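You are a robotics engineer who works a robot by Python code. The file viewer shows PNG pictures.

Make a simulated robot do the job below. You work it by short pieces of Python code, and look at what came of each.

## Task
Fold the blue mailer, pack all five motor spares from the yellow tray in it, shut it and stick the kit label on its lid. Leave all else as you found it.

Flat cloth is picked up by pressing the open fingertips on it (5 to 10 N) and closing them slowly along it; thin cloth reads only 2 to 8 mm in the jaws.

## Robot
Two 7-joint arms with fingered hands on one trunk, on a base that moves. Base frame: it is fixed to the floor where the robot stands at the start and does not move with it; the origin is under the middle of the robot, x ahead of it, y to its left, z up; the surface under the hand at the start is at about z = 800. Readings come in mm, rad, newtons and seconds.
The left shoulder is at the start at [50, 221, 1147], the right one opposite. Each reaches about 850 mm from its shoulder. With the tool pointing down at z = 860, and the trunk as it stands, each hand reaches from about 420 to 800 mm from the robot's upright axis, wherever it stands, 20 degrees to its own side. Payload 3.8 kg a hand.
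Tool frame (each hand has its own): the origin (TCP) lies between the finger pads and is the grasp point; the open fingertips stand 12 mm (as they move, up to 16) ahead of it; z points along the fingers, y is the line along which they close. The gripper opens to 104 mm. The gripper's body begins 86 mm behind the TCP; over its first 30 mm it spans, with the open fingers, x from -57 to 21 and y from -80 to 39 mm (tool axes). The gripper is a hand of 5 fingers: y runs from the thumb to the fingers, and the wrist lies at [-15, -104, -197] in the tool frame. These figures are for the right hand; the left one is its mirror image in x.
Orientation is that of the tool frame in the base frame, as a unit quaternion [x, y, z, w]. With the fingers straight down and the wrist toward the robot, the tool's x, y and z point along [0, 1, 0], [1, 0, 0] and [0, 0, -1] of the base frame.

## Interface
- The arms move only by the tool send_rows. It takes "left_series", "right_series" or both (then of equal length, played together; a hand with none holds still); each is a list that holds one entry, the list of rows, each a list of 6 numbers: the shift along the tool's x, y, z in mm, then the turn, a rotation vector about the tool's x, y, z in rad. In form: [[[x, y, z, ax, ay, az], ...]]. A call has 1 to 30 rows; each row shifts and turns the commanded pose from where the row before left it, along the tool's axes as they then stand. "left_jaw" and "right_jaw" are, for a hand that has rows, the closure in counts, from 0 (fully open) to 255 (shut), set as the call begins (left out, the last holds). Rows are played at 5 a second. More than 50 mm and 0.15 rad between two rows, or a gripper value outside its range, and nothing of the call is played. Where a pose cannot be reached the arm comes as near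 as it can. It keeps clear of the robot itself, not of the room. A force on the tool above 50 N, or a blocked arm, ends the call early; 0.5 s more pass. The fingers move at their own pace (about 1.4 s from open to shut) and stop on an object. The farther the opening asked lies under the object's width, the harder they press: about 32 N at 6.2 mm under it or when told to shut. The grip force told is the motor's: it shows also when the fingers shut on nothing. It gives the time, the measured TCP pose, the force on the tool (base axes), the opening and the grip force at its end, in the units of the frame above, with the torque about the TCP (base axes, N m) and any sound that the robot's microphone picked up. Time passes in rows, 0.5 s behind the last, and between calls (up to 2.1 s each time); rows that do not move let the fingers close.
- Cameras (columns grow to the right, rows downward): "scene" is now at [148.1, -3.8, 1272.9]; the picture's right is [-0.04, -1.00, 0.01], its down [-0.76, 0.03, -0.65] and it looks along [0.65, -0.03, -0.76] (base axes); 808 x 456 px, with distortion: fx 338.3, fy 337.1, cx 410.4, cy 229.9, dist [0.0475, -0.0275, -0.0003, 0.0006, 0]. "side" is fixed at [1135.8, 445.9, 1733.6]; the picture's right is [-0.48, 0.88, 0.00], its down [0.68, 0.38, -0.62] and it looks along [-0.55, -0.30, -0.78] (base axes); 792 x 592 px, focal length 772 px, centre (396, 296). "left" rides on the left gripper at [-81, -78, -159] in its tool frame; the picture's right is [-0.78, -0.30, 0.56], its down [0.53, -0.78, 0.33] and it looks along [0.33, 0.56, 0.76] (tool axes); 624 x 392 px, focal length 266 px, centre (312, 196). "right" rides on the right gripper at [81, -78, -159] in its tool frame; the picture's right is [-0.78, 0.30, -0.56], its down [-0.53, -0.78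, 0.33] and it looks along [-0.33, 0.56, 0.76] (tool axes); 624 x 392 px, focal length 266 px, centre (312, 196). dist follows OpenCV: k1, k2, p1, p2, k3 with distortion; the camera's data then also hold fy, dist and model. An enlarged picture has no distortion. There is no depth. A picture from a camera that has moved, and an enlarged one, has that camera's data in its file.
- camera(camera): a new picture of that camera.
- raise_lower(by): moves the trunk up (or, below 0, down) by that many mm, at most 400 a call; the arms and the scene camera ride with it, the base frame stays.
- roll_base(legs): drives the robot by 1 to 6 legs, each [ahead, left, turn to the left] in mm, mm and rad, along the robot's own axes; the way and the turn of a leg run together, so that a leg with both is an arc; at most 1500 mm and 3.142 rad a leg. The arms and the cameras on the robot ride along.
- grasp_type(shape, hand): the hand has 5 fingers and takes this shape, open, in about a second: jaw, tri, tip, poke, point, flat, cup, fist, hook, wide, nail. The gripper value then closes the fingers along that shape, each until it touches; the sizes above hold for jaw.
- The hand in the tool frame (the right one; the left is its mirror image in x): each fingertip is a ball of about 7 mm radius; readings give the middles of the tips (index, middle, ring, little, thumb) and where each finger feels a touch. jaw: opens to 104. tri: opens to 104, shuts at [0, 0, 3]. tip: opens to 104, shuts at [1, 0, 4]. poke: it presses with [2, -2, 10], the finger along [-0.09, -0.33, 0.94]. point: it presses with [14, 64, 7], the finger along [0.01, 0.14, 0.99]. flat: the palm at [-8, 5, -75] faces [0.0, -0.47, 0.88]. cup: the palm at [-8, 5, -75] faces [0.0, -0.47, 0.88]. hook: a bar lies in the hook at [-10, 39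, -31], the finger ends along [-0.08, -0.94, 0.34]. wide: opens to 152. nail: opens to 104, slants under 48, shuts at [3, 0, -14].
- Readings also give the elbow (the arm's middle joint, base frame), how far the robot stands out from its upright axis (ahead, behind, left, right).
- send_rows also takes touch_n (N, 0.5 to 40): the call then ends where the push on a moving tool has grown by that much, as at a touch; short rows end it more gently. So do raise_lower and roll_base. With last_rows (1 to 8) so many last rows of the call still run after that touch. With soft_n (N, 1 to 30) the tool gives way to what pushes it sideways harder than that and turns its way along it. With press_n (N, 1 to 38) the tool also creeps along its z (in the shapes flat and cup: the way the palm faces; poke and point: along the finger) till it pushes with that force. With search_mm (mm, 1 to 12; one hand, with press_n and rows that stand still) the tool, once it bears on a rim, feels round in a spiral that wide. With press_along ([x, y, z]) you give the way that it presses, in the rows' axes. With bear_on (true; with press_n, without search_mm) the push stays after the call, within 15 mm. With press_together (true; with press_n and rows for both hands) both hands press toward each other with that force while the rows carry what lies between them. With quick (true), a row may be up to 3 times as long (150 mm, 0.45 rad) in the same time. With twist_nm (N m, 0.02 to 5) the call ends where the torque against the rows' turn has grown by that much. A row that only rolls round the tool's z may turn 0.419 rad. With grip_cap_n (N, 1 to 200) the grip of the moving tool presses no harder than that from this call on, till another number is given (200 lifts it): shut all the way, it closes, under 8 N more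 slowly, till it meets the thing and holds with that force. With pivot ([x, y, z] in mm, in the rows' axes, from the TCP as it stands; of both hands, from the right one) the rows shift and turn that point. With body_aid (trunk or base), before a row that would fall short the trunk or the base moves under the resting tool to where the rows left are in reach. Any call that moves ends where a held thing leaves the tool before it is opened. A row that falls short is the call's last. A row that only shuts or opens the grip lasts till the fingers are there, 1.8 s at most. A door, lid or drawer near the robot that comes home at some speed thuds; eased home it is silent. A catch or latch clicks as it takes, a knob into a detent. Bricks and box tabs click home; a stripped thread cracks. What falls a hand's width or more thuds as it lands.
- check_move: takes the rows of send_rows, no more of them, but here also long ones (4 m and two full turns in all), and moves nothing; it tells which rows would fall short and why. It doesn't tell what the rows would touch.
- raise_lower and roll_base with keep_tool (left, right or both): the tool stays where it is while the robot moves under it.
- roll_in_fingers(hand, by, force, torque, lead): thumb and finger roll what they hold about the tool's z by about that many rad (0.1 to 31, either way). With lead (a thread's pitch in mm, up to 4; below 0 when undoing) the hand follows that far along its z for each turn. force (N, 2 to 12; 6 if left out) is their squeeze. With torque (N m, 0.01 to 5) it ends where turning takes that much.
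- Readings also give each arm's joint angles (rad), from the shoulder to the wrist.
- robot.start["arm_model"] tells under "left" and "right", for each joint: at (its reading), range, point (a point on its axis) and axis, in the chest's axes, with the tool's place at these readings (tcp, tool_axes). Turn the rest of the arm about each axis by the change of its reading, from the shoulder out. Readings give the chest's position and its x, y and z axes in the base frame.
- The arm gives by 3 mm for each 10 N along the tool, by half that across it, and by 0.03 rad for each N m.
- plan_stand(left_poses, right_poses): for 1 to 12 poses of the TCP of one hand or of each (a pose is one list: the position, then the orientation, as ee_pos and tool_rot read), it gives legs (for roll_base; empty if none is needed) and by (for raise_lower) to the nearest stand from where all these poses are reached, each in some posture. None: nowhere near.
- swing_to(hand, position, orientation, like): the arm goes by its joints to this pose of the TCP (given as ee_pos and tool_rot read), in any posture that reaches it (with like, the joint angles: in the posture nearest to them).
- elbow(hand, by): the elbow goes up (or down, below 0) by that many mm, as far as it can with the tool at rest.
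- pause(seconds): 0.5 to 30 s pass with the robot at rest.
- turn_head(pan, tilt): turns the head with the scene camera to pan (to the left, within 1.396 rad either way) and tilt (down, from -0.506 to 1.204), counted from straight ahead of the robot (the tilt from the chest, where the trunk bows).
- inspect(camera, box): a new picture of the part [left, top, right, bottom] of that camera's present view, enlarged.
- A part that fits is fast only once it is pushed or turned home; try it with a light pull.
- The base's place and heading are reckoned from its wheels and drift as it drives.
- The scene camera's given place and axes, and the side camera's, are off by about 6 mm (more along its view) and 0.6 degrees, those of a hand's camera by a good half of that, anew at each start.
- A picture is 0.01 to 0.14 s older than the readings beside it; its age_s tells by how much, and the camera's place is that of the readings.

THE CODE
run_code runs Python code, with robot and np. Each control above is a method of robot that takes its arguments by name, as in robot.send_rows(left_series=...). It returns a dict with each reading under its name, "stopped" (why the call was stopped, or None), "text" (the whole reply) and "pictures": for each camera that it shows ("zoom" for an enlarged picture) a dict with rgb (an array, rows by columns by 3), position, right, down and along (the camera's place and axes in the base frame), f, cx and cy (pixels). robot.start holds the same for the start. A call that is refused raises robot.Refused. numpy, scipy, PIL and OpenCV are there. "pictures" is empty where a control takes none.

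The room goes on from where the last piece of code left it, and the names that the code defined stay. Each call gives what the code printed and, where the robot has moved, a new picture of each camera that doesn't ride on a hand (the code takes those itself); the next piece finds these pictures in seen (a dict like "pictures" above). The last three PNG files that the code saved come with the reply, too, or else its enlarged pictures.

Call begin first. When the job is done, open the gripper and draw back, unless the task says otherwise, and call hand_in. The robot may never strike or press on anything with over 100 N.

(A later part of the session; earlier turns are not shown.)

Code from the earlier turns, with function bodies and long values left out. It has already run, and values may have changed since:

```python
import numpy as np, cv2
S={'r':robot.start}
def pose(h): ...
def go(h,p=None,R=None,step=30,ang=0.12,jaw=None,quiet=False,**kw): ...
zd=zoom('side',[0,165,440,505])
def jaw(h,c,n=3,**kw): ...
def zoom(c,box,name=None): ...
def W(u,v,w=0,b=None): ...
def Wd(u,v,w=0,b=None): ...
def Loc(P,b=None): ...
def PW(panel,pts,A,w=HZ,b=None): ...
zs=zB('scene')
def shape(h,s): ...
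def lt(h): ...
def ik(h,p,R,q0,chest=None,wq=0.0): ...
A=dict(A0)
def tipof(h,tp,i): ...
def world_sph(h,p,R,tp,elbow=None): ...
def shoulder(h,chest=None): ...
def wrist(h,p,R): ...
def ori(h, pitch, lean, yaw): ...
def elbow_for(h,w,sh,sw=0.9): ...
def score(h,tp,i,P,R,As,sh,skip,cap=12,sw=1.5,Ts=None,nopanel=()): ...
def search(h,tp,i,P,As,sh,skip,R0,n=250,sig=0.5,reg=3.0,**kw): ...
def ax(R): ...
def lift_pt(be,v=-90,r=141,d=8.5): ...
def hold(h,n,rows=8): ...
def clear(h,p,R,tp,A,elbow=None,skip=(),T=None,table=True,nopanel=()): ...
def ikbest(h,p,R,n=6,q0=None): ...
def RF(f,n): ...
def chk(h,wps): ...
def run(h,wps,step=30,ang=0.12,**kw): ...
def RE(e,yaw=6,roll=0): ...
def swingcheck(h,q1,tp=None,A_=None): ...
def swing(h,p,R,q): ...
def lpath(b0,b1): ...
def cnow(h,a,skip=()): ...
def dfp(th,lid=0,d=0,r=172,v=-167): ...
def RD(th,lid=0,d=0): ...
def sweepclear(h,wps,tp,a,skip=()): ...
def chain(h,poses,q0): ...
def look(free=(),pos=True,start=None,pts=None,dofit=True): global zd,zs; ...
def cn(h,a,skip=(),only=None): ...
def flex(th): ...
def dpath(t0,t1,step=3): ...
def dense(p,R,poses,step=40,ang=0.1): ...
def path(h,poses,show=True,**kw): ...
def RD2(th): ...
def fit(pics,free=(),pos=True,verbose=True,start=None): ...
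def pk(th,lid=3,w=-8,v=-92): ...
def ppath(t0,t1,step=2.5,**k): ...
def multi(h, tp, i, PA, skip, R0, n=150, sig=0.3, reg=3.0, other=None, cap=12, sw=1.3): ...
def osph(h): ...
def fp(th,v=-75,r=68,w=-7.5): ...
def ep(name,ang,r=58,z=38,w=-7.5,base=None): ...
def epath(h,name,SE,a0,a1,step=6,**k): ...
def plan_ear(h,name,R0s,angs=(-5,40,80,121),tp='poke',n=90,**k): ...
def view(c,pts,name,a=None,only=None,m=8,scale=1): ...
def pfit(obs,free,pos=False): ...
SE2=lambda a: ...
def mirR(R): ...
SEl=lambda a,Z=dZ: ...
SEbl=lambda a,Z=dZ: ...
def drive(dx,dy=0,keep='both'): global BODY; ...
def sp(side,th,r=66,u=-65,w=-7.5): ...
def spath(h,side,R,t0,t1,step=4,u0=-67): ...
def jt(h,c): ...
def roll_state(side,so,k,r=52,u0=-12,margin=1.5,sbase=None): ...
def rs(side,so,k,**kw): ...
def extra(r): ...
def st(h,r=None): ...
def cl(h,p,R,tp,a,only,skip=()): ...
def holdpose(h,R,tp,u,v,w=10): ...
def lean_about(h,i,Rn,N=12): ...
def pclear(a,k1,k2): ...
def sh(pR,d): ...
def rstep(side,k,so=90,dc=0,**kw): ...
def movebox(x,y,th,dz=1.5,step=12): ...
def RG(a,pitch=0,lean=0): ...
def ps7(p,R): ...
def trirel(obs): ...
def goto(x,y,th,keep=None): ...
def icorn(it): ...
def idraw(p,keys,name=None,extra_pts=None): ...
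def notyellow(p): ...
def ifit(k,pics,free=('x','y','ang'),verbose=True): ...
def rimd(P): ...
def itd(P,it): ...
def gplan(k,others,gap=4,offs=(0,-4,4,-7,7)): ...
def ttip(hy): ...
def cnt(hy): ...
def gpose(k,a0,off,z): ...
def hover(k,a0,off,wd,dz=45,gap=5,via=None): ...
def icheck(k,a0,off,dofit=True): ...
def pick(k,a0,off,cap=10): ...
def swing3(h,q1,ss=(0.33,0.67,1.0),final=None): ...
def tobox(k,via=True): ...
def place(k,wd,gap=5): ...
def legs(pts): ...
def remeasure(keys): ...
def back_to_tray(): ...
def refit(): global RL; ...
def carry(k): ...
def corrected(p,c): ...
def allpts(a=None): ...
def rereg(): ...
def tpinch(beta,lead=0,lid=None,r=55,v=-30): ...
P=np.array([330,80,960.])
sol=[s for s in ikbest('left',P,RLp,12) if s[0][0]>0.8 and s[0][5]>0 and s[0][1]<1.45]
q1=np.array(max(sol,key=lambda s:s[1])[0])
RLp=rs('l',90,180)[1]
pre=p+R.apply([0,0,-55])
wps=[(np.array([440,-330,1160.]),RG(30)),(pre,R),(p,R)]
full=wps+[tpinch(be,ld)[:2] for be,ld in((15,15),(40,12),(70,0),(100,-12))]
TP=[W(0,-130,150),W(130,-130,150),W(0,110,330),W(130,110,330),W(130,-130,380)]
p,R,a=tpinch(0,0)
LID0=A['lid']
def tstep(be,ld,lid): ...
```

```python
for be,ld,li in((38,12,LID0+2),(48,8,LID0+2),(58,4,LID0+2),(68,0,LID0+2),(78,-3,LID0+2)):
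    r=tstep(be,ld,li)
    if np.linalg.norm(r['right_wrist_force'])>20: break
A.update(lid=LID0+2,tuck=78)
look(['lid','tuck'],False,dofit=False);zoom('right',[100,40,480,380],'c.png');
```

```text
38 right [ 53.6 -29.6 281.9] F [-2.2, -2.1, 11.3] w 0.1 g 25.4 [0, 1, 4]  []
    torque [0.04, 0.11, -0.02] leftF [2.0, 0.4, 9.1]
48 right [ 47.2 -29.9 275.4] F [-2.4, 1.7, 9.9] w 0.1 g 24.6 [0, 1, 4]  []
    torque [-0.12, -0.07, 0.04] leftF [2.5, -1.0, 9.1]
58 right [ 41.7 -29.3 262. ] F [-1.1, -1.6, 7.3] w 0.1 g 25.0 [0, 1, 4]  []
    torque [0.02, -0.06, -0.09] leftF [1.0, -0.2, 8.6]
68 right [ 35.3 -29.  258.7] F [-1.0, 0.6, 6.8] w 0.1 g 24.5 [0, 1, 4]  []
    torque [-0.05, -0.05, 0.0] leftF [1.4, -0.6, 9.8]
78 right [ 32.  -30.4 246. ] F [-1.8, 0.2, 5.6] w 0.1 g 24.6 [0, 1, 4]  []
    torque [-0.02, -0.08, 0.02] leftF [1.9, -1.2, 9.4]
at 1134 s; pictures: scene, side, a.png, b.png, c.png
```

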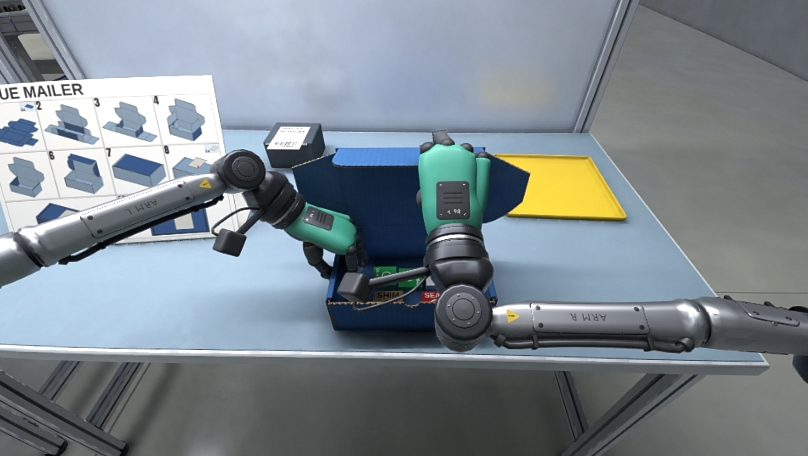

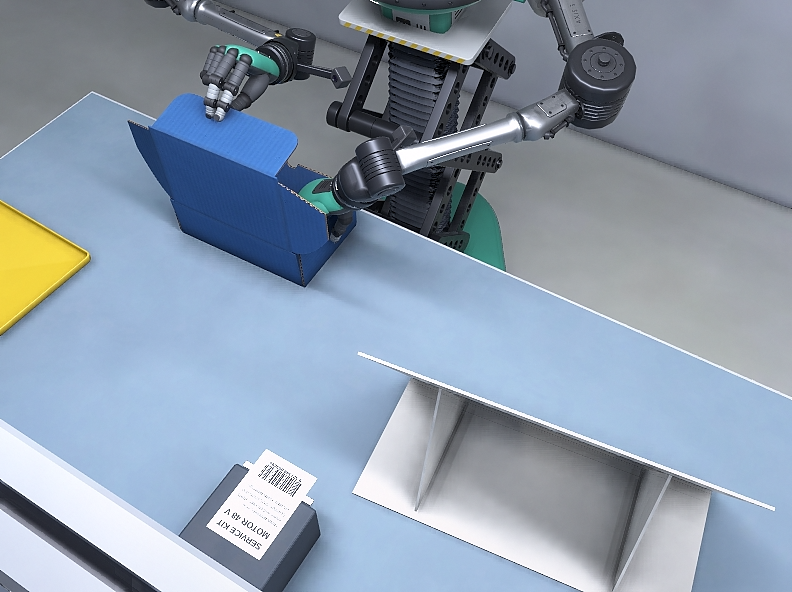

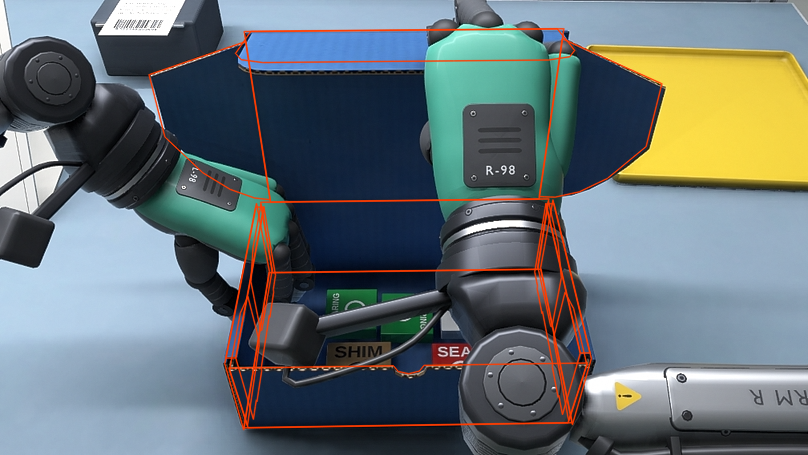

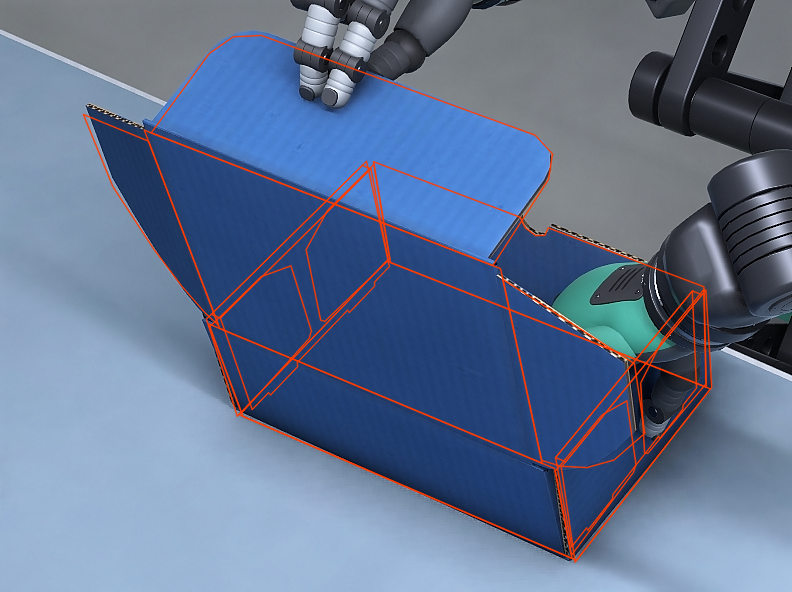

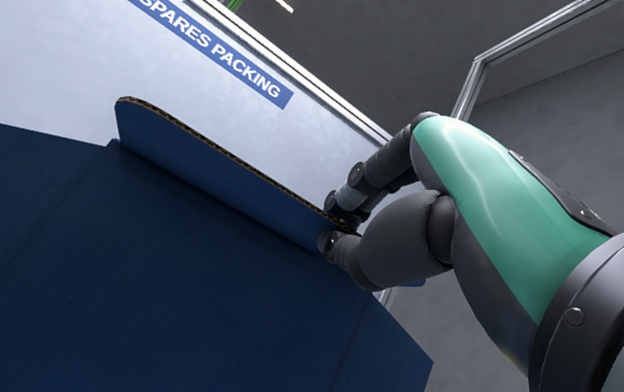

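```python
for be,ld,li in((88,-8,LID0+2),(97,-13,LID0+2)):
    r=tstep(be,ld,li)
A.update(tuck=100);look(['lid','tuck'],False)
r=path('right',[tpinch(be,ld,LID0+2)[:2] for be,ld in((88,-8),(78,-3),(70,0))],show=False);st('right')
r=jaw('right',cnt(26),4);st('right')
p,R=pose('right');r=path('right',[(p+R.apply([0,0,-45]),R)],show=False);st('right')
p,R=pose('right');r=path('right',[(p+[-30,-170,0],R)],show=False);st('right');print(r['right_joint angles'])
A.update(tuck=73);look(['lid','tuck'],True)
```

```text
88 right [ 30.3 -30.9 236.7] F [-1.5, 1.4, 6.9] w 0.1 g 24.9 [0, 1, 4]  []
    torque [-0.01, -0.18, 0.0] leftF [1.1, -0.5, 10.1]
97 right [ 31.  -30.3 230.6] F [-1.0, 0.5, 7.1] w 0.1 g 24.8 [0, 1, 4]  []
    torque [0.01, -0.21, 0.01] leftF [1.9, -1.2, 9.5]
B=(462.6,-162.8,0.80 deg) {'f': 87.0, 'b': 87.5, 'efl': 90.0, 'efr': 90.0, 'ebl': 90.0, 'ebr': 90.0, 'sl': 90.0, 'sr': 90.0, 'tl': 90.0, 'tr': 90.0, 'il': 90.0, 'ir': 90.0, 'lid': 0.5, 'dr': 15.6, 'tuck': 96.8} cost 4822
right [ 34.  -29.7 252.6] F [0.1, 3.6, 2.0] w 0.1 g 25.5 [0, 1, 4]  []
right [ 34.9 -32.1 251.7] F [-0.3, -0.2, 0.4] w 38.1 g 0.0 []  []
right [ -7.8 -30.7 269.5] F [1.5, 0.2, -0.9] w 38.1 g 0.0 []  []
  > right hand out of reach, approached as far as the arm can: row 3 (row 3: joint 4 at its end (1 is at the shoulder); short by 13.0 mm and 0.0 rad)
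right [ -21.2 -120.7  269.4] F [0.7, -0.1, -0.7] w 38.1 g 0.1 []  []
[1.278, 1.059, -1.532, 2.512, -0.639, -1.461, 1.625]
B=(462.0,-164.8,-0.34 deg) {'f': 87.0, 'b': 87.5, 'efl': 90.0, 'efr': 90.0, 'ebl': 90.0, 'ebr': 90.0, 'sl': 90.0, 'sr': 90.0, 'tl': 90.0, 'tr': 90.0, 'il': 90.0, 'ir': 90.0, 'lid': -0.5, 'dr': 15.6, 'tuck': 62.0} cost 4127
at 1140 s; pictures: scene, side, a.png, b.png
```

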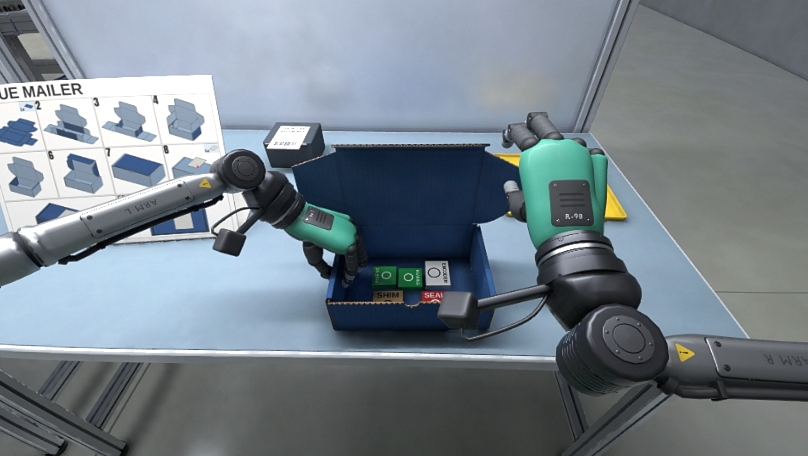

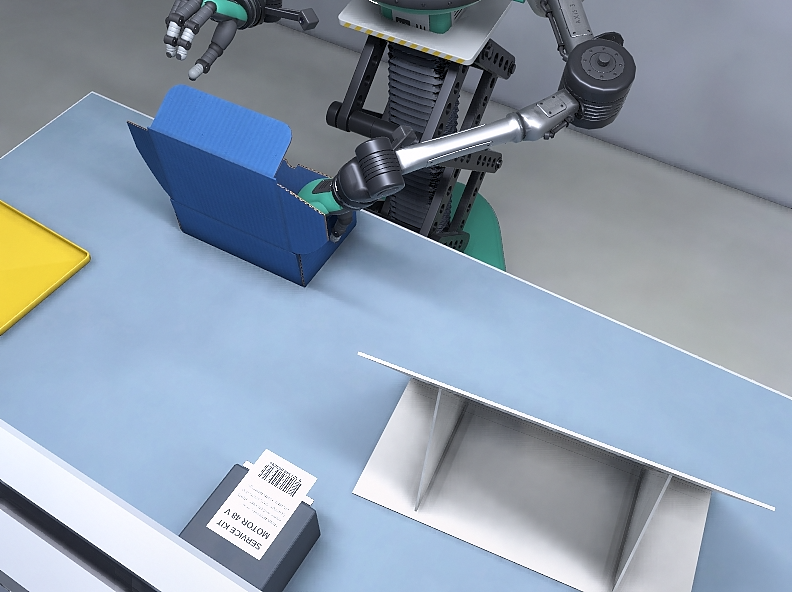

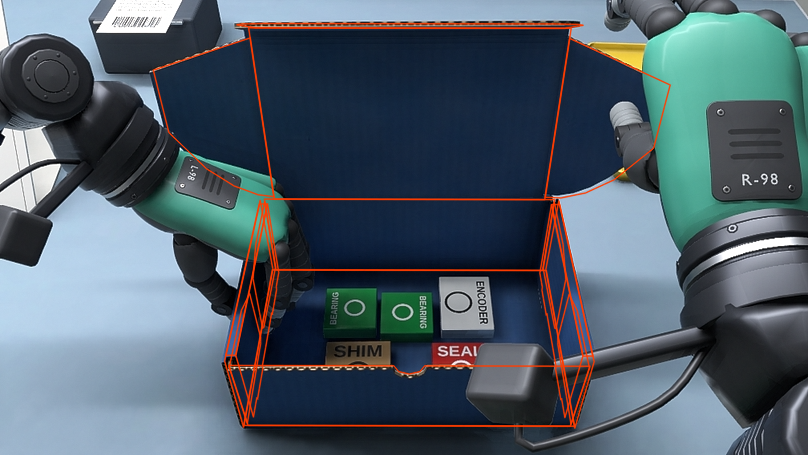

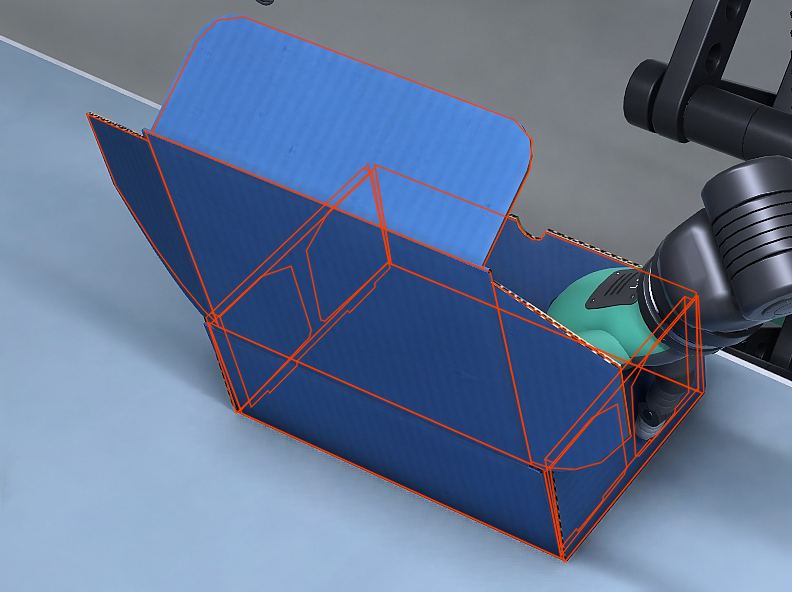

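```python
TPT=np.array([[14.0,62.2,-1.0],[-10.6,-6.7,-54.5],[-24.7,-9.7,-58.4],[-37.8,-9.6,-60.7],[19.3,33.4,-27.2]])
def dpose(side,de,R,s=72,d=54,lid=None):
    h='left' if side=='l' else 'right';sg=1 if side=='l' else -1;tp=TPT*([-1,1,1] if side=='l' else [1,1,1])
    li=A['lid']+(14*max(0,np.cos(np.radians(de)))*min(1,max(0,(de-A['d'+side]+2)/20)) if lid is None else lid)
    a=dict(A,lid=li,**{'d'+side:de});P=PW('d'+side,[(157.5+s,sg*(109.5+d))],a,w=-7.5)[0]
    return P-R.apply(tp[0]),R,a,tp
for pitch,yaw in((45,25),(45,10),(30,25),(60,20)):
    R=ori('right',pitch,0,yaw);q=np.array([1.3,0.8,-1.2,1.5,1.4,-1.2,-0.5]);print(pitch,yaw)
    for de in(5,20,45,75,100,118):
        p,_,a,tp=dpose('r',de,R);s=ik('right',p,R,q,wq=3);q=s[0]
        print('  ',de,Loc(p+R.apply(tp[0])).round(),round(np.linalg.norm(wrist('right',p,R)-shoulder('right'))),q.round(2),round(s[1],1),cl('right',p,R,tp,a,['dr'],('t0',)),cl('right',p,R,tp,a,['lid','tuck','sr','tr','b']))
```

```text
45 25
   5 [  88. -164.  154.] 528 [ 0.6   0.56 -0.07  1.31  1.89 -1.24 -1.3 ] 0.0 (-7.4, 'dr', 'f0') (45.7, 'lid', 't0')
   20 [  69. -163.  154.] 510 [ 0.52  0.53  0.02  1.41  1.84 -1.26 -1.26] 0.0 (-1.2, 'dr', 'f0') (45.7, 'lid', 't0')
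   45 [  40. -154.  150.] 483 [ 0.4   0.52  0.07  1.56  1.82 -1.25 -1.23] 0.0 (3.8, 'dr', 'f0') (45.7, 'lid', 't0')
   75 [  29. -132.  154.] 466 [ 0.35  0.49  0.06  1.65  1.78 -1.21 -1.18] 0.0 (6.4, 'dr', 'f0') (45.7, 'lid', 't0')
   100 [  29. -109.  157.] 457 [ 0.36  0.47  0.03  1.69  1.74 -1.17 -1.14] 0.0 (8.1, 'dr', 'f0') (45.7, 'lid', 't0')
   118 [ 32. -92. 157.] 455 [ 0.37  0.45 -0.    1.7   1.71 -1.15 -1.13] 0.0 (8.4, 'dr', 'f0') (42.9, 'lid', 't0')
45 10
   5 [  88. -164.  154.] 591 [ 0.96  0.55 -0.34  0.84  2.05 -1.52 -1.54] 0.0 (-2.4, 'dr', 'f0') (45.7, 'lid', 't0')
   20 [  69. -163.  154.] 573 [ 0.84  0.58 -0.27  1.    2.04 -1.5  -1.48] 0.0 (1.2, 'dr', 'f0') (45.7, 'lid', 't0')
   45 [  40. -154.  150.] 546 [ 0.69  0.6  -0.19  1.2   2.03 -1.46 -1.42] 0.0 (5.9, 'dr', 'f0') (45.7, 'lid', 't0')
   75 [  29. -132.  154.] 528 [ 0.63  0.58 -0.17  1.31  2.   -1.42 -1.36] 0.0 (7.6, 'dr', 'f0') (45.7, 'lid', 't0')
   100 [  29. -109.  157.] 520 [ 0.62  0.54 -0.17  1.36  1.96 -1.38 -1.33] 0.0 (8.2, 'dr', 'f0') (45.7, 'lid', 't0')
   118 [ 32. -92. 157.] 518 [ 0.63  0.51 -0.19  1.37  1.93 -1.36 -1.31] 0.0 (7.8, 'dr', 'f0') (39.6, 'lid', 'f2')
30 25
   5 [  88. -164.  154.] 511 [ 0.77  0.84 -0.44  1.41  1.94 -1.11 -1.11] 0.0 (-6.7, 'dr', 'f0') (45.7, 'lid', 't0')
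   20 [  69. -163.  154.] 493 [ 0.64  0.78 -0.24  1.51  1.82 -1.18 -1.05] 0.0 (-1.0, 'dr', 'f0') (45.7, 'lid', 't0')
   45 [  40. -154.  150.] 465 [ 0.5   0.77 -0.14  1.65  1.77 -1.17 -1.  ] 0.0 (2.5, 'dr', 'f0') (45.7, 'lid', 't0')
   75 [  29. -132.  154.] 447 [ 0.47  0.75 -0.13  1.73  1.72 -1.15 -0.94] 0.0 (3.1, 'dr', 'f0') (45.7, 'lid', 't0')
   100 [  29. -109.  157.] 439 [ 0.49  0.73 -0.17  1.77  1.67 -1.12 -0.88] 0.0 (4.0, 'dr', 'f0') (45.7, 'lid', 't0')
   118 [ 32. -92. 157.] 438 [ 0.51  0.71 -0.21  1.78  1.64 -1.1  -0.85] 0.0 (4.2, 'dr', 'f0') (42.9, 'lid', 't0')
60 20
   5 [  88. -164.  154.] 573 [ 0.69  0.39  0.03  1.    2.01 -1.43 -1.57] 0.0 (-4.8, 'dr', 'f0') (45.7, 'lid', 't0')
   20 [  69. -163.  154.] 556 [ 0.6   0.38  0.08  1.13  1.99 -1.43 -1.52] 0.0 (-0.5, 'dr', 'f0') (45.7, 'lid', 't0')
   45 [  40. -154.  150.] 531 [ 0.47  0.37  0.12  1.29  1.98 -1.4  -1.48] 0.0 (5.9, 'dr', 'f0') (45.7, 'lid', 't0')
   75 [  29. -132.  154.] 514 [ 0.42  0.34  0.12  1.4   1.96 -1.36 -1.45] 0.0 (9.8, 'dr', 'f0') (45.7, 'lid', 't0')
   100 [  29. -109.  157.] 505 [ 0.41  0.3   0.1   1.44  1.92 -1.32 -1.43] 0.0 (11.7, 'dr', 'f0') (45.7, 'lid', 't0')
   118 [ 32. -92. 157.] 504 [ 0.41  0.28  0.07  1.45  1.9  -1.29 -1.42] 0.0 (11.8, 'dr', 'f0') (36.2, 'tr', 'th')
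at 1140 s; pictures: none, as the robot has not moved
```

```python
RDr=ori('right',50,0,22)
p0=dpose('r',2,RDr,lid=A['lid'])[0]
wps=[(p0+Wd(-60,-110,110),RDr),(p0+Wd(5,-50,10),RDr),(p0+Wd(3,0,0),RDr)]
print(sweepclear('right',wps,TPT,A))
if chk('right',wps+[dpose('r',de,RDr)[:2] for de in(45,75,118)]):
    r=path('right',wps[:1],show=False);st('right');print((pose('right')[0]-wps[0][0]).round(1),np.degrees((pose('right')[1]*RDr.inv()).magnitude()))
    shape('right','point')
    r=path('right',wps[1:],show=False);lt('right');print(r['right_joint angles'])
DPR=[W(-20,-80,90),W(-20,-220,90),W(120,-220,250),W(120,-80,250),W(0,-100,260)]
z1=view('scene',DPR,'a.png');z2=view('side',DPR,'b.png')
```

```text
(11.7, 'dr', 't4', [93.0, -205.0, 106.0])
right hand would fall short: row 1, 3, 4, 5, 6, 7, 8, 9, 10 (row 1: joint 4 at its end (1 is at the shoulder); short by 49.0 mm and 0.297 rad; another posture of the arm reaches the last pose; with body_aid the robot looks for a place from which the rows are in reach)
at 1140 s; pictures: scene, side, a.png, b.png
```

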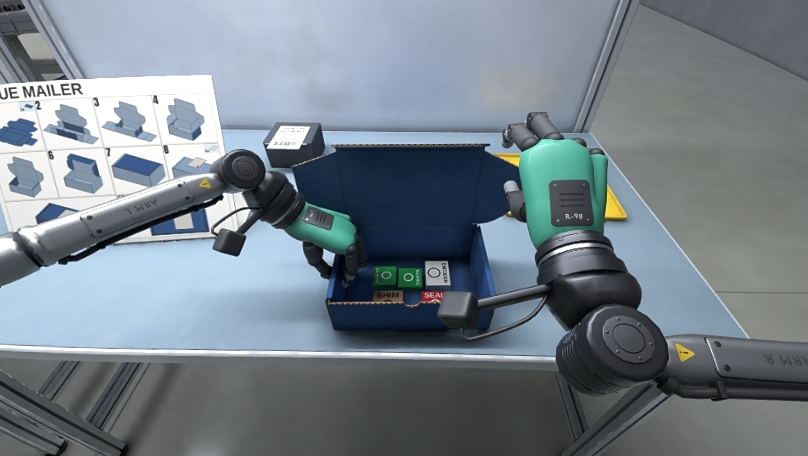

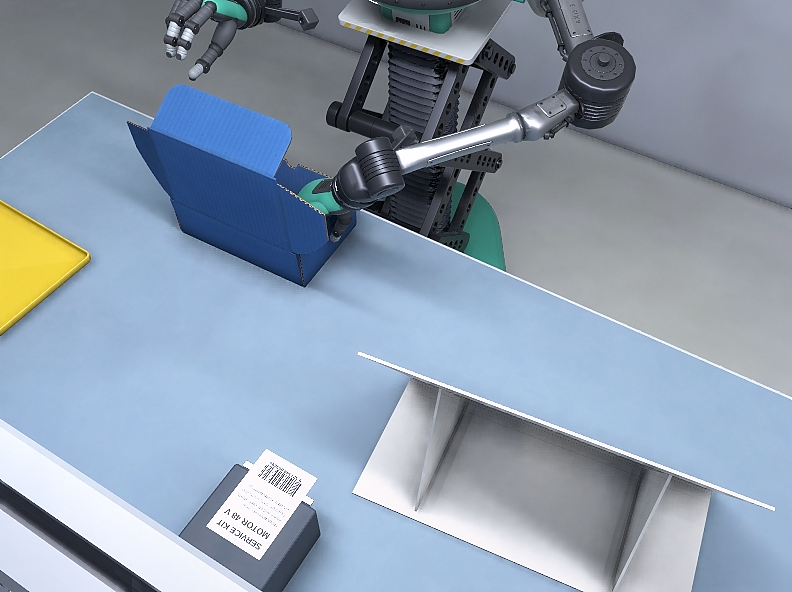

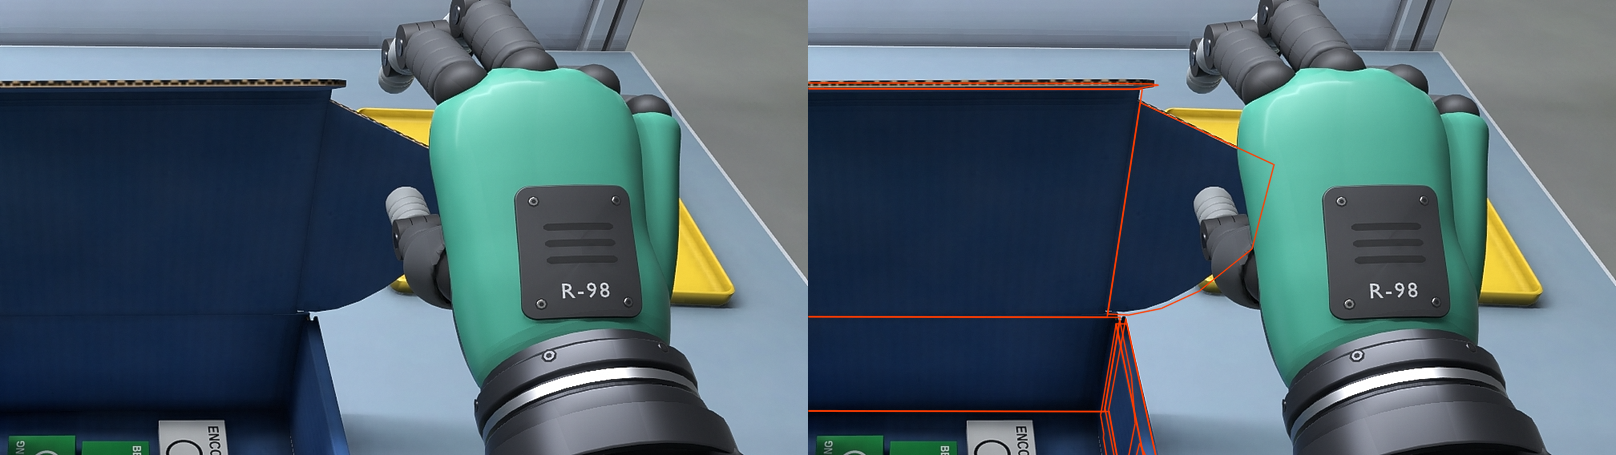

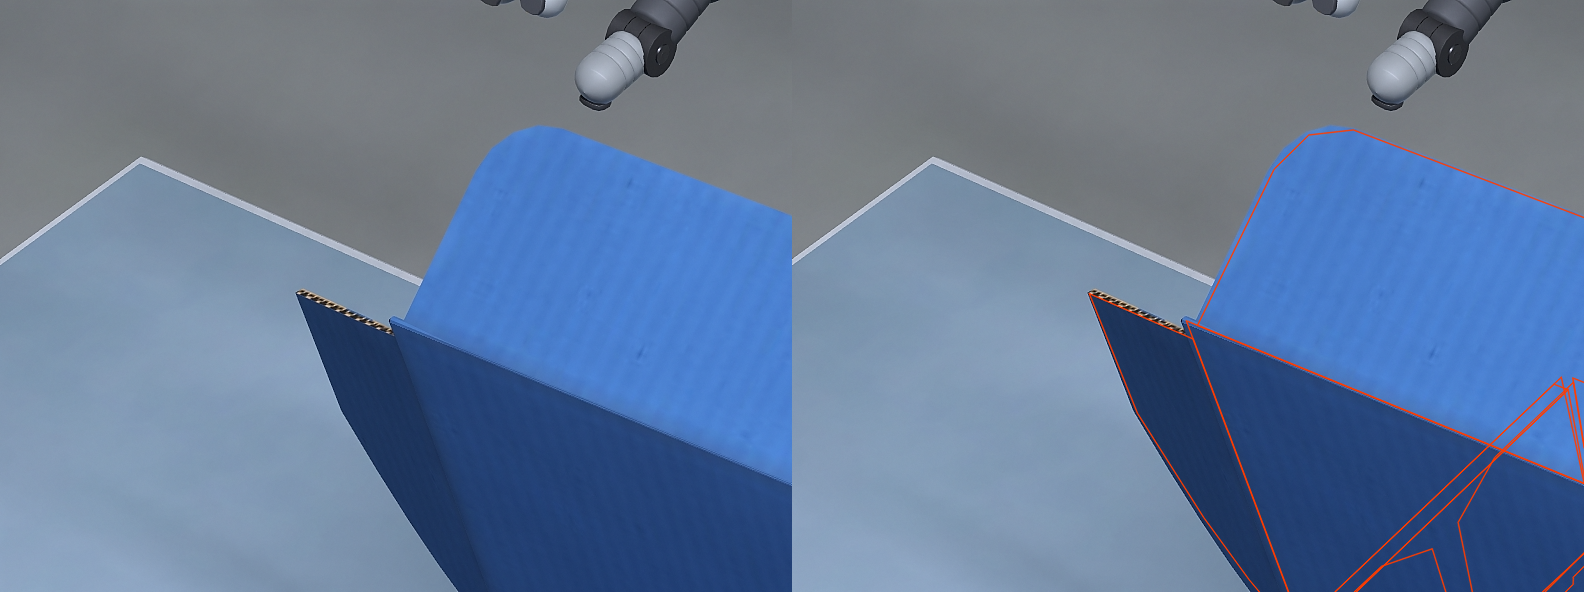

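```python
w0=[(W(-15,-135,290),RG(0,35)),(W(-5,-200,270),RG(25,10)),(W(10,-250,230),RG(60,20))]
print(sweepclear('right',w0+wps,TPT,A),sweepclear('right',w0+wps[:1],S['r']['right_fingertips'],A))
if chk('right',w0+wps+[dpose('r',de,RDr)[:2] for de in(45,75,118)]):
    r=path('right',w0[:1],show=False);print((pose('right')[0]-w0[0][0]).round(1),np.degrees((pose('right')[1]*w0[0][1].inv()).magnitude()))
    r=path('right',w0[1:]+wps[:1],show=False);st('right')
    shape('right','point')
    r=path('right',wps[1:],show=False);lt('right');print(r['right_joint angles'])
    z1=view('scene',DPR,'a.png');z2=view('side',DPR,'b.png')
```

```text
(11.7, 'dr', 't4', [93.0, -205.0, 106.0]) (34.3, 'tuck', 't0', [-17.0, -123.0, 275.0])
right hand would fall short: row 1, 2, 3, 4, 5, 6, 7 (row 1: joint 4 at its end (1 is at the shoulder); short by 13.0 mm and 0.262 rad; another posture of the arm reaches the last pose; with body_aid the robot looks for a place from which the rows are in reach)
at 1140 s; pictures: scene, side
```

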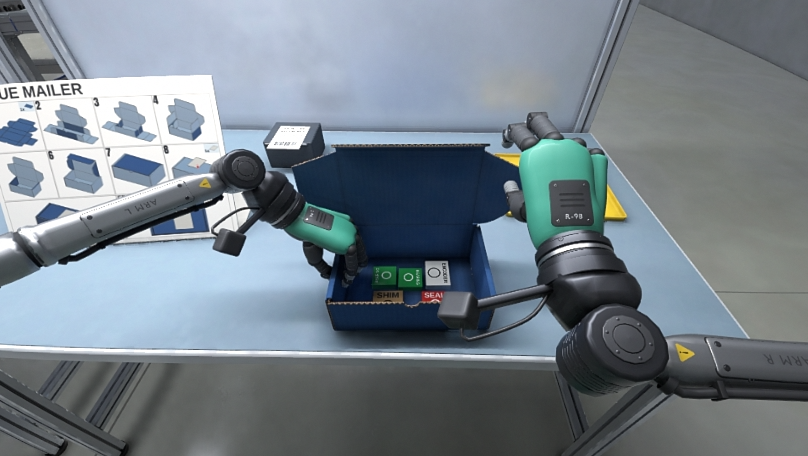

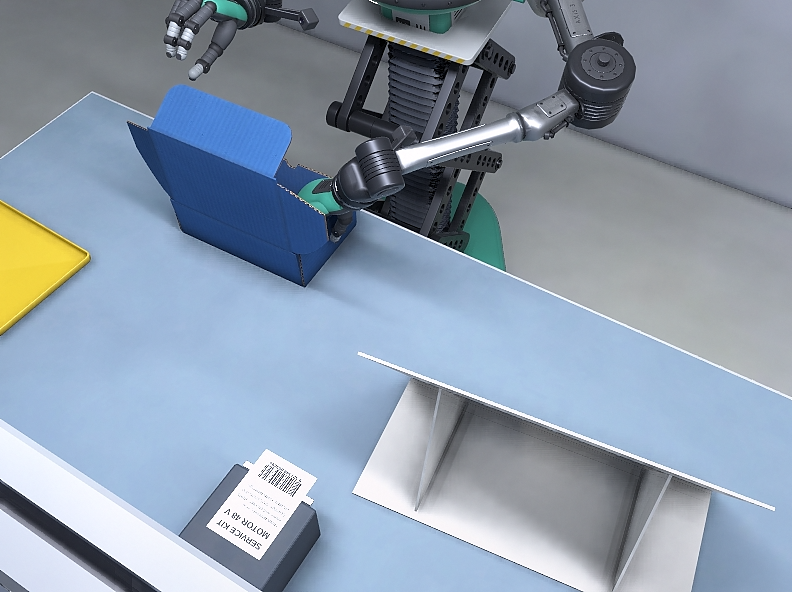

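```python
p,R=pose('right');print(Loc(p),wrist('right',p,R)-shoulder('right'))
w0=[(W(0,-135,285),R),(W(70,-190,300),R),(W(110,-260,280),RG(20,35)),(W(100,-280,230),RG(55,40))]
for P,Q in w0+wps: print(round(np.linalg.norm(wrist('right',P,Q)-shoulder('right'))),end=' ')
wps=wps[1:]
print(sweepclear('right',w0,S['r']['right_fingertips'],A))
if chk('right',w0+wps+[dpose('r',de,RDr)[:2] for de in(45,75,118)]):
    r=path('right',w0[:1],show=False);print((pose('right')[0]-w0[0][0]).round(1),np.degrees((pose('right')[1]*w0[0][1].inv()).magnitude()))
    r=path('right',w0[1:],show=False);st('right')
    shape('right','point');print(sweepclear('right',wps,TPT,A))
    r=path('right',wps,show=False);lt('right');print(r['right_joint angles'])
    z1=view('scene',DPR,'a.png');z2=view('side',DPR,'b.png')
```

```text
[ -18.18566409 -119.11125733  269.4       ] [218.60980396  83.04334323 -91.09719446]
257 313 407 511 523 571 554 (35.7, 'tuck', 't0', [-9.0, -127.0, 277.0])
every row is in reach
[-0.9 -0.  -0.8] 0.16207425263624467
right [ 100.1 -280.5  232. ] F [-0.2, 0.3, 1.0] w 38.1 g 0.0 []  []
(11.7, 'dr', 't4', [93.0, -205.0, 106.0])
right tips [[95.6, -162.4, 153.6], [83.0, -253.8, 138.1], [95.5, -265.2, 138.7], [106.4, -271.7, 141.1], [76.2, -199.1, 146.7]] touch None
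[0.787, 0.777, -0.56, 1.148, 2.447, -1.11, -1.592]
at 1147 s; pictures: scene, side, a.png, b.png
```

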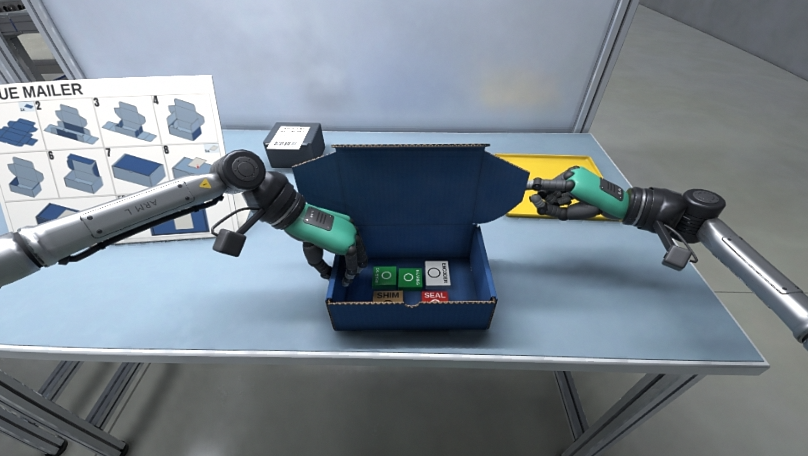

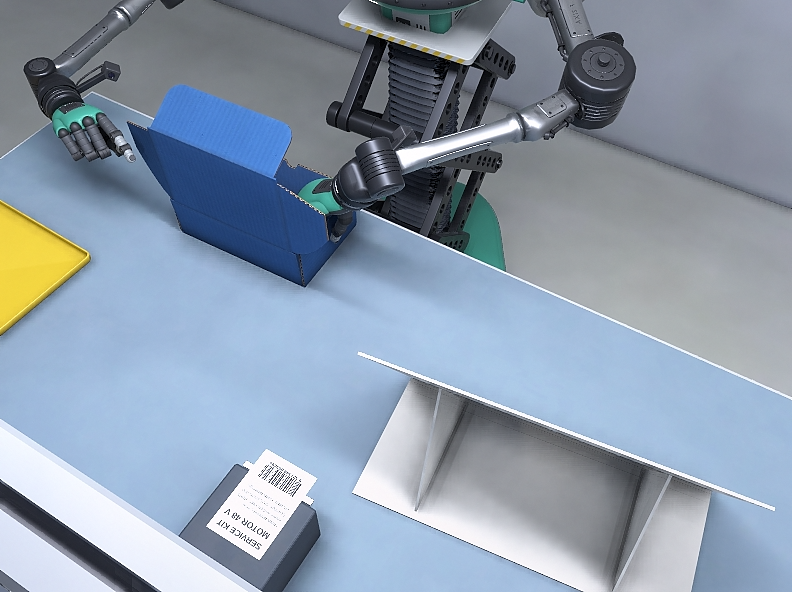

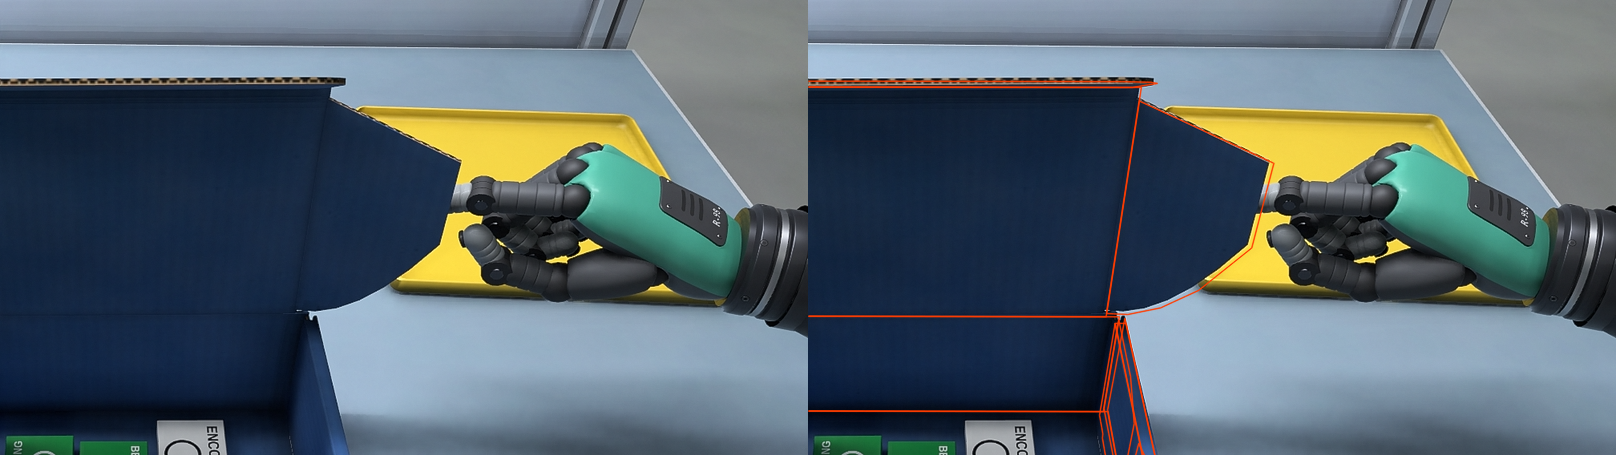

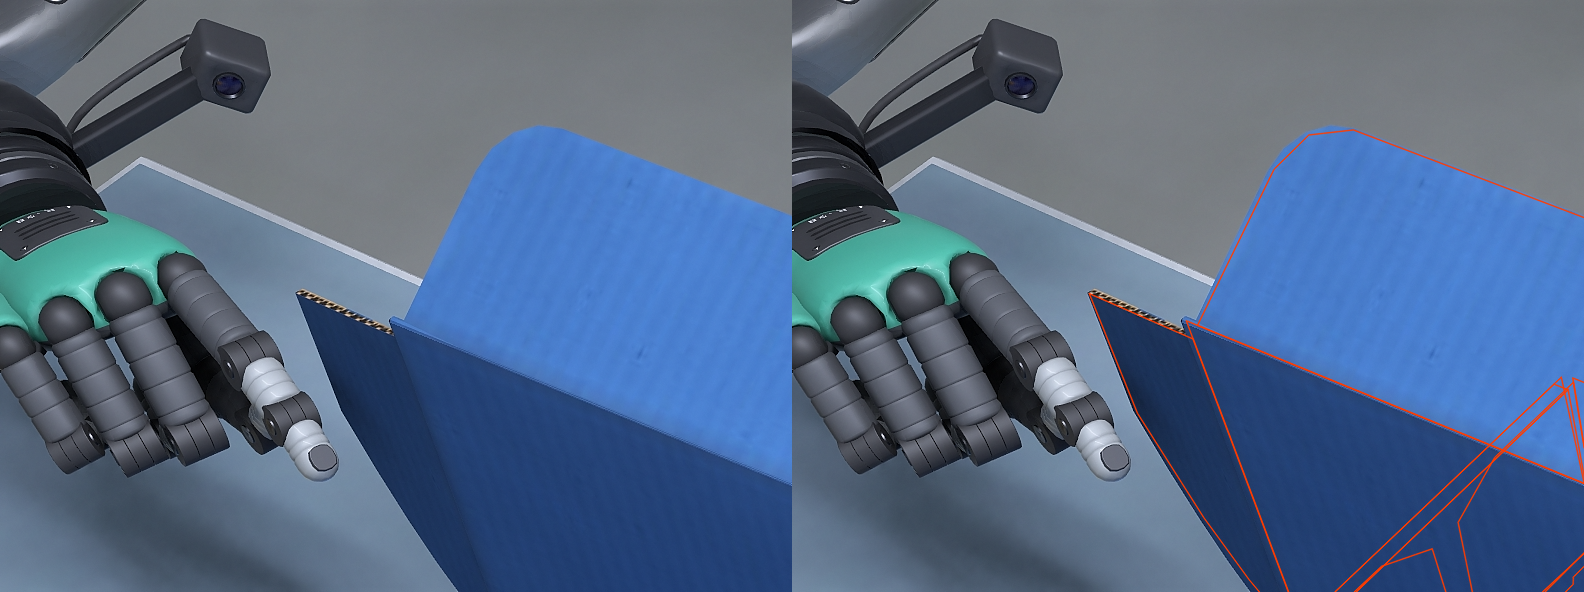

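```python
DP_={de:dpose('r',de,RDr)[:2] for de in range(10,131,5)}
r=path('right',[DP_[d] for d in range(10,46,5)],show=False);st('right')
r=path('right',[DP_[d] for d in range(50,86,5)],show=False);st('right');lt('right');st('left')
LIDN=A['lid'];A.update(dr=85)
z1=view('scene',DPR,'a.png');z2=view('side',DPR,'b.png');zoom('left',[100,40,480,380],'c.png');
```

```text
right [  38.9 -197.7  101.8] F [1.4, -3.1, 0.1] w 95.9 g 0.1 [0]  []
right [  26.2 -165.9  107.4] F [0.3, -1.2, 0.1] w 95.9 g 0.0 [0]  []
right tips [[28.0, -123.4, 154.3], [16.4, -214.9, 139.7], [28.9, -226.3, 140.3], [39.9, -232.7, 142.6], [9.5, -160.3, 148.5]] touch [[25.9, -114.2, 155.2], None, None, None, None]
left [ -5.9 116.9  42.7] F [0.8, 0.9, 9.2] w 4.9 g 22.1 [0, 1, 2, 3, 4]  []
at 1151 s; pictures: scene, side, a.png, b.png, c.png
```

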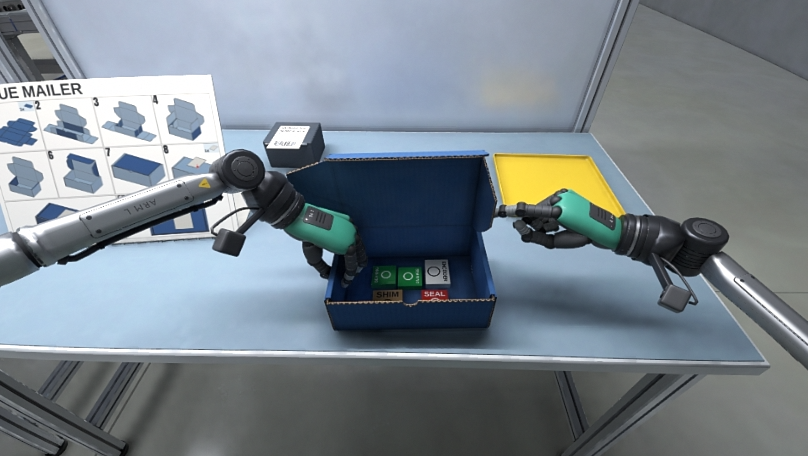

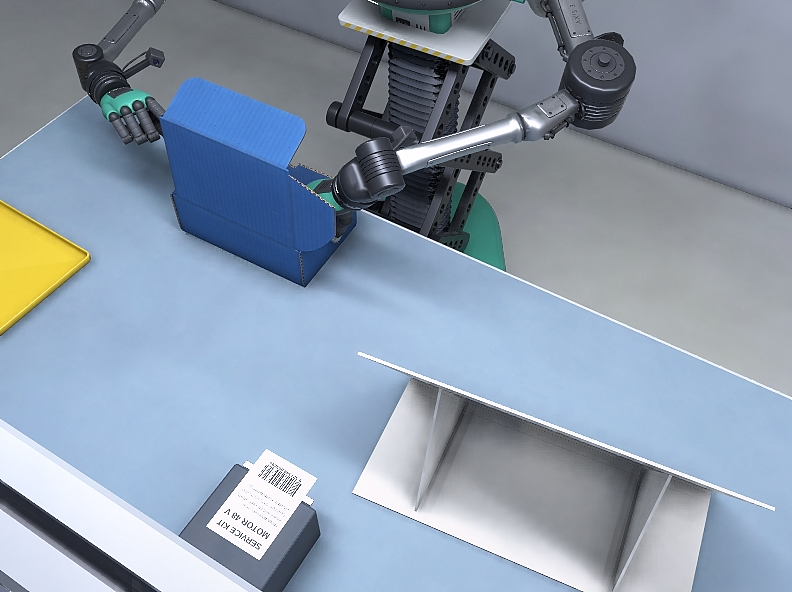

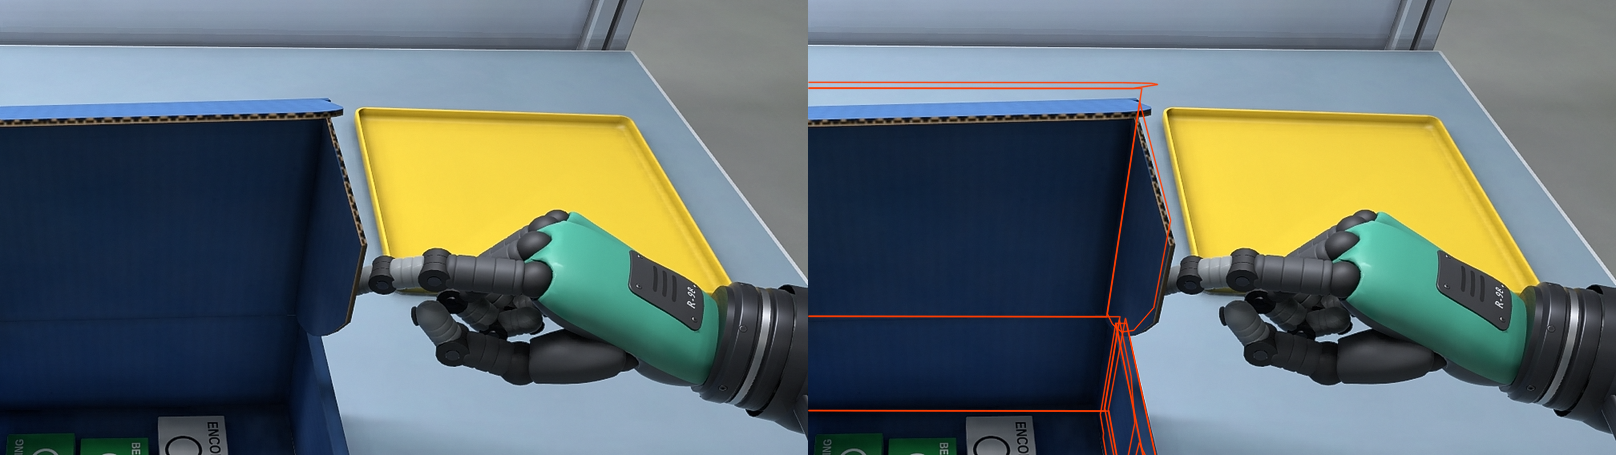

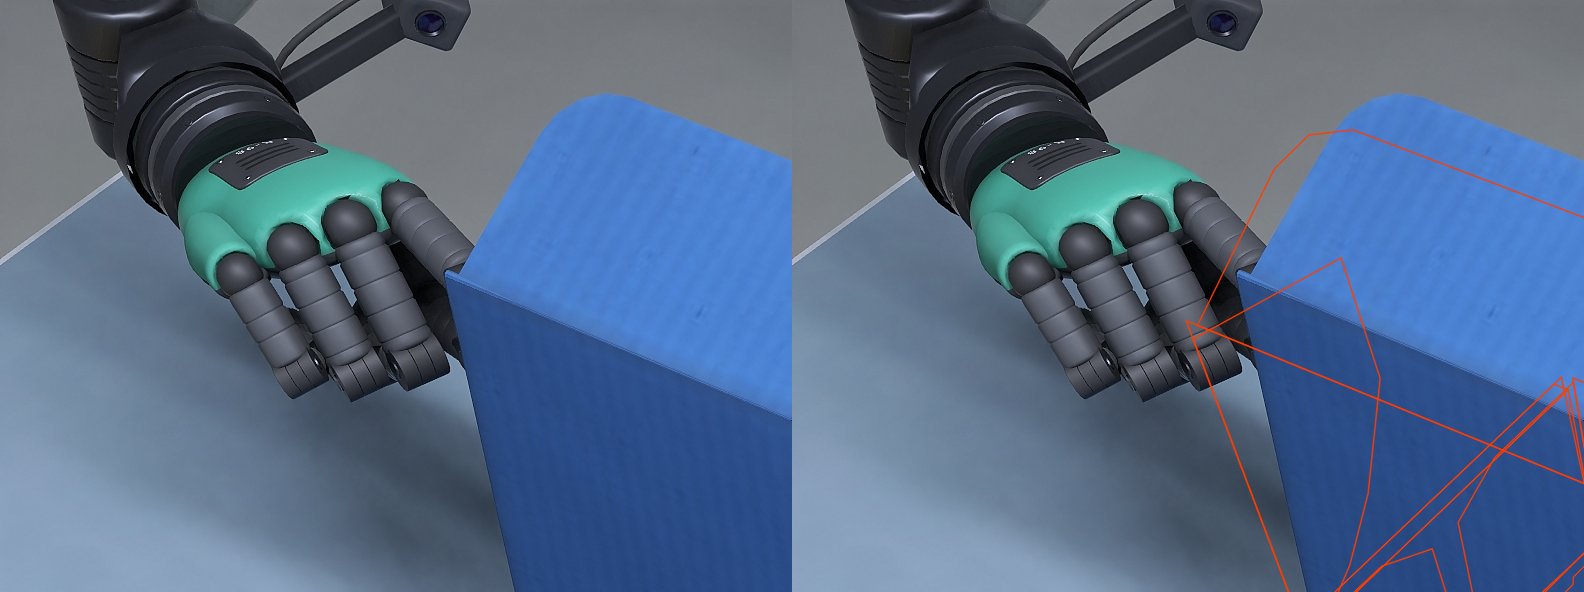

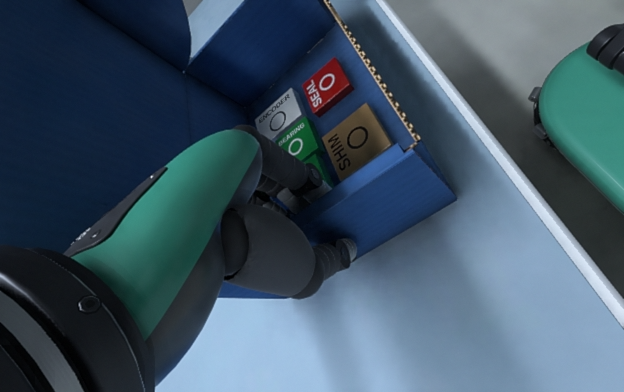

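```python
r=path('right',[dpose('r',de,RDr,lid=5)[:2] for de in range(90,123,4)],show=False);st('right');lt('right')
A.update(lid=4,dr=118);z1=view('scene',DPR,'c.png')
r=path('right',[dpose('r',de,RDr,lid=4)[:2] for de in range(116,60,-8)],show=False)
p,R=pose('right');r=path('right',[(p+Wd(-10,-40,0),R)],show=False);st('right')
look(['lid','dr','tuck'],True,start=dict(dr=86,lid=3))
```

```text
right [  24.2 -128.2  102.4] F [-0.4, -1.8, -0.1] w 0.1 g 0.1 [0]  []
right tips [[25.8, -84.7, 150.5], [14.3, -177.0, 134.8], [26.8, -188.5, 135.4], [37.8, -194.9, 137.8], [7.4, -122.4, 143.4]] touch [[32.2, -78.6, 151.8], None, None, None, None]
right [  14.4 -219.7  101.3] F [0.3, 0.2, 0.1] w 95.8 g 0.1 []  []
B=(457.6,-164.8,-0.34 deg) {'f': 87.0, 'b': 87.5, 'efl': 90.0, 'efr': 90.0, 'ebl': 90.0, 'ebr': 90.0, 'sl': 90.0, 'sr': 90.0, 'tl': 90.0, 'tr': 90.0, 'il': 90.0, 'ir': 90.0, 'lid': 3.0, 'dr': 85.0, 'tuck': 60.0} cost 2768
at 1156 s; pictures: scene, side, c.png, a.png, b.png
```

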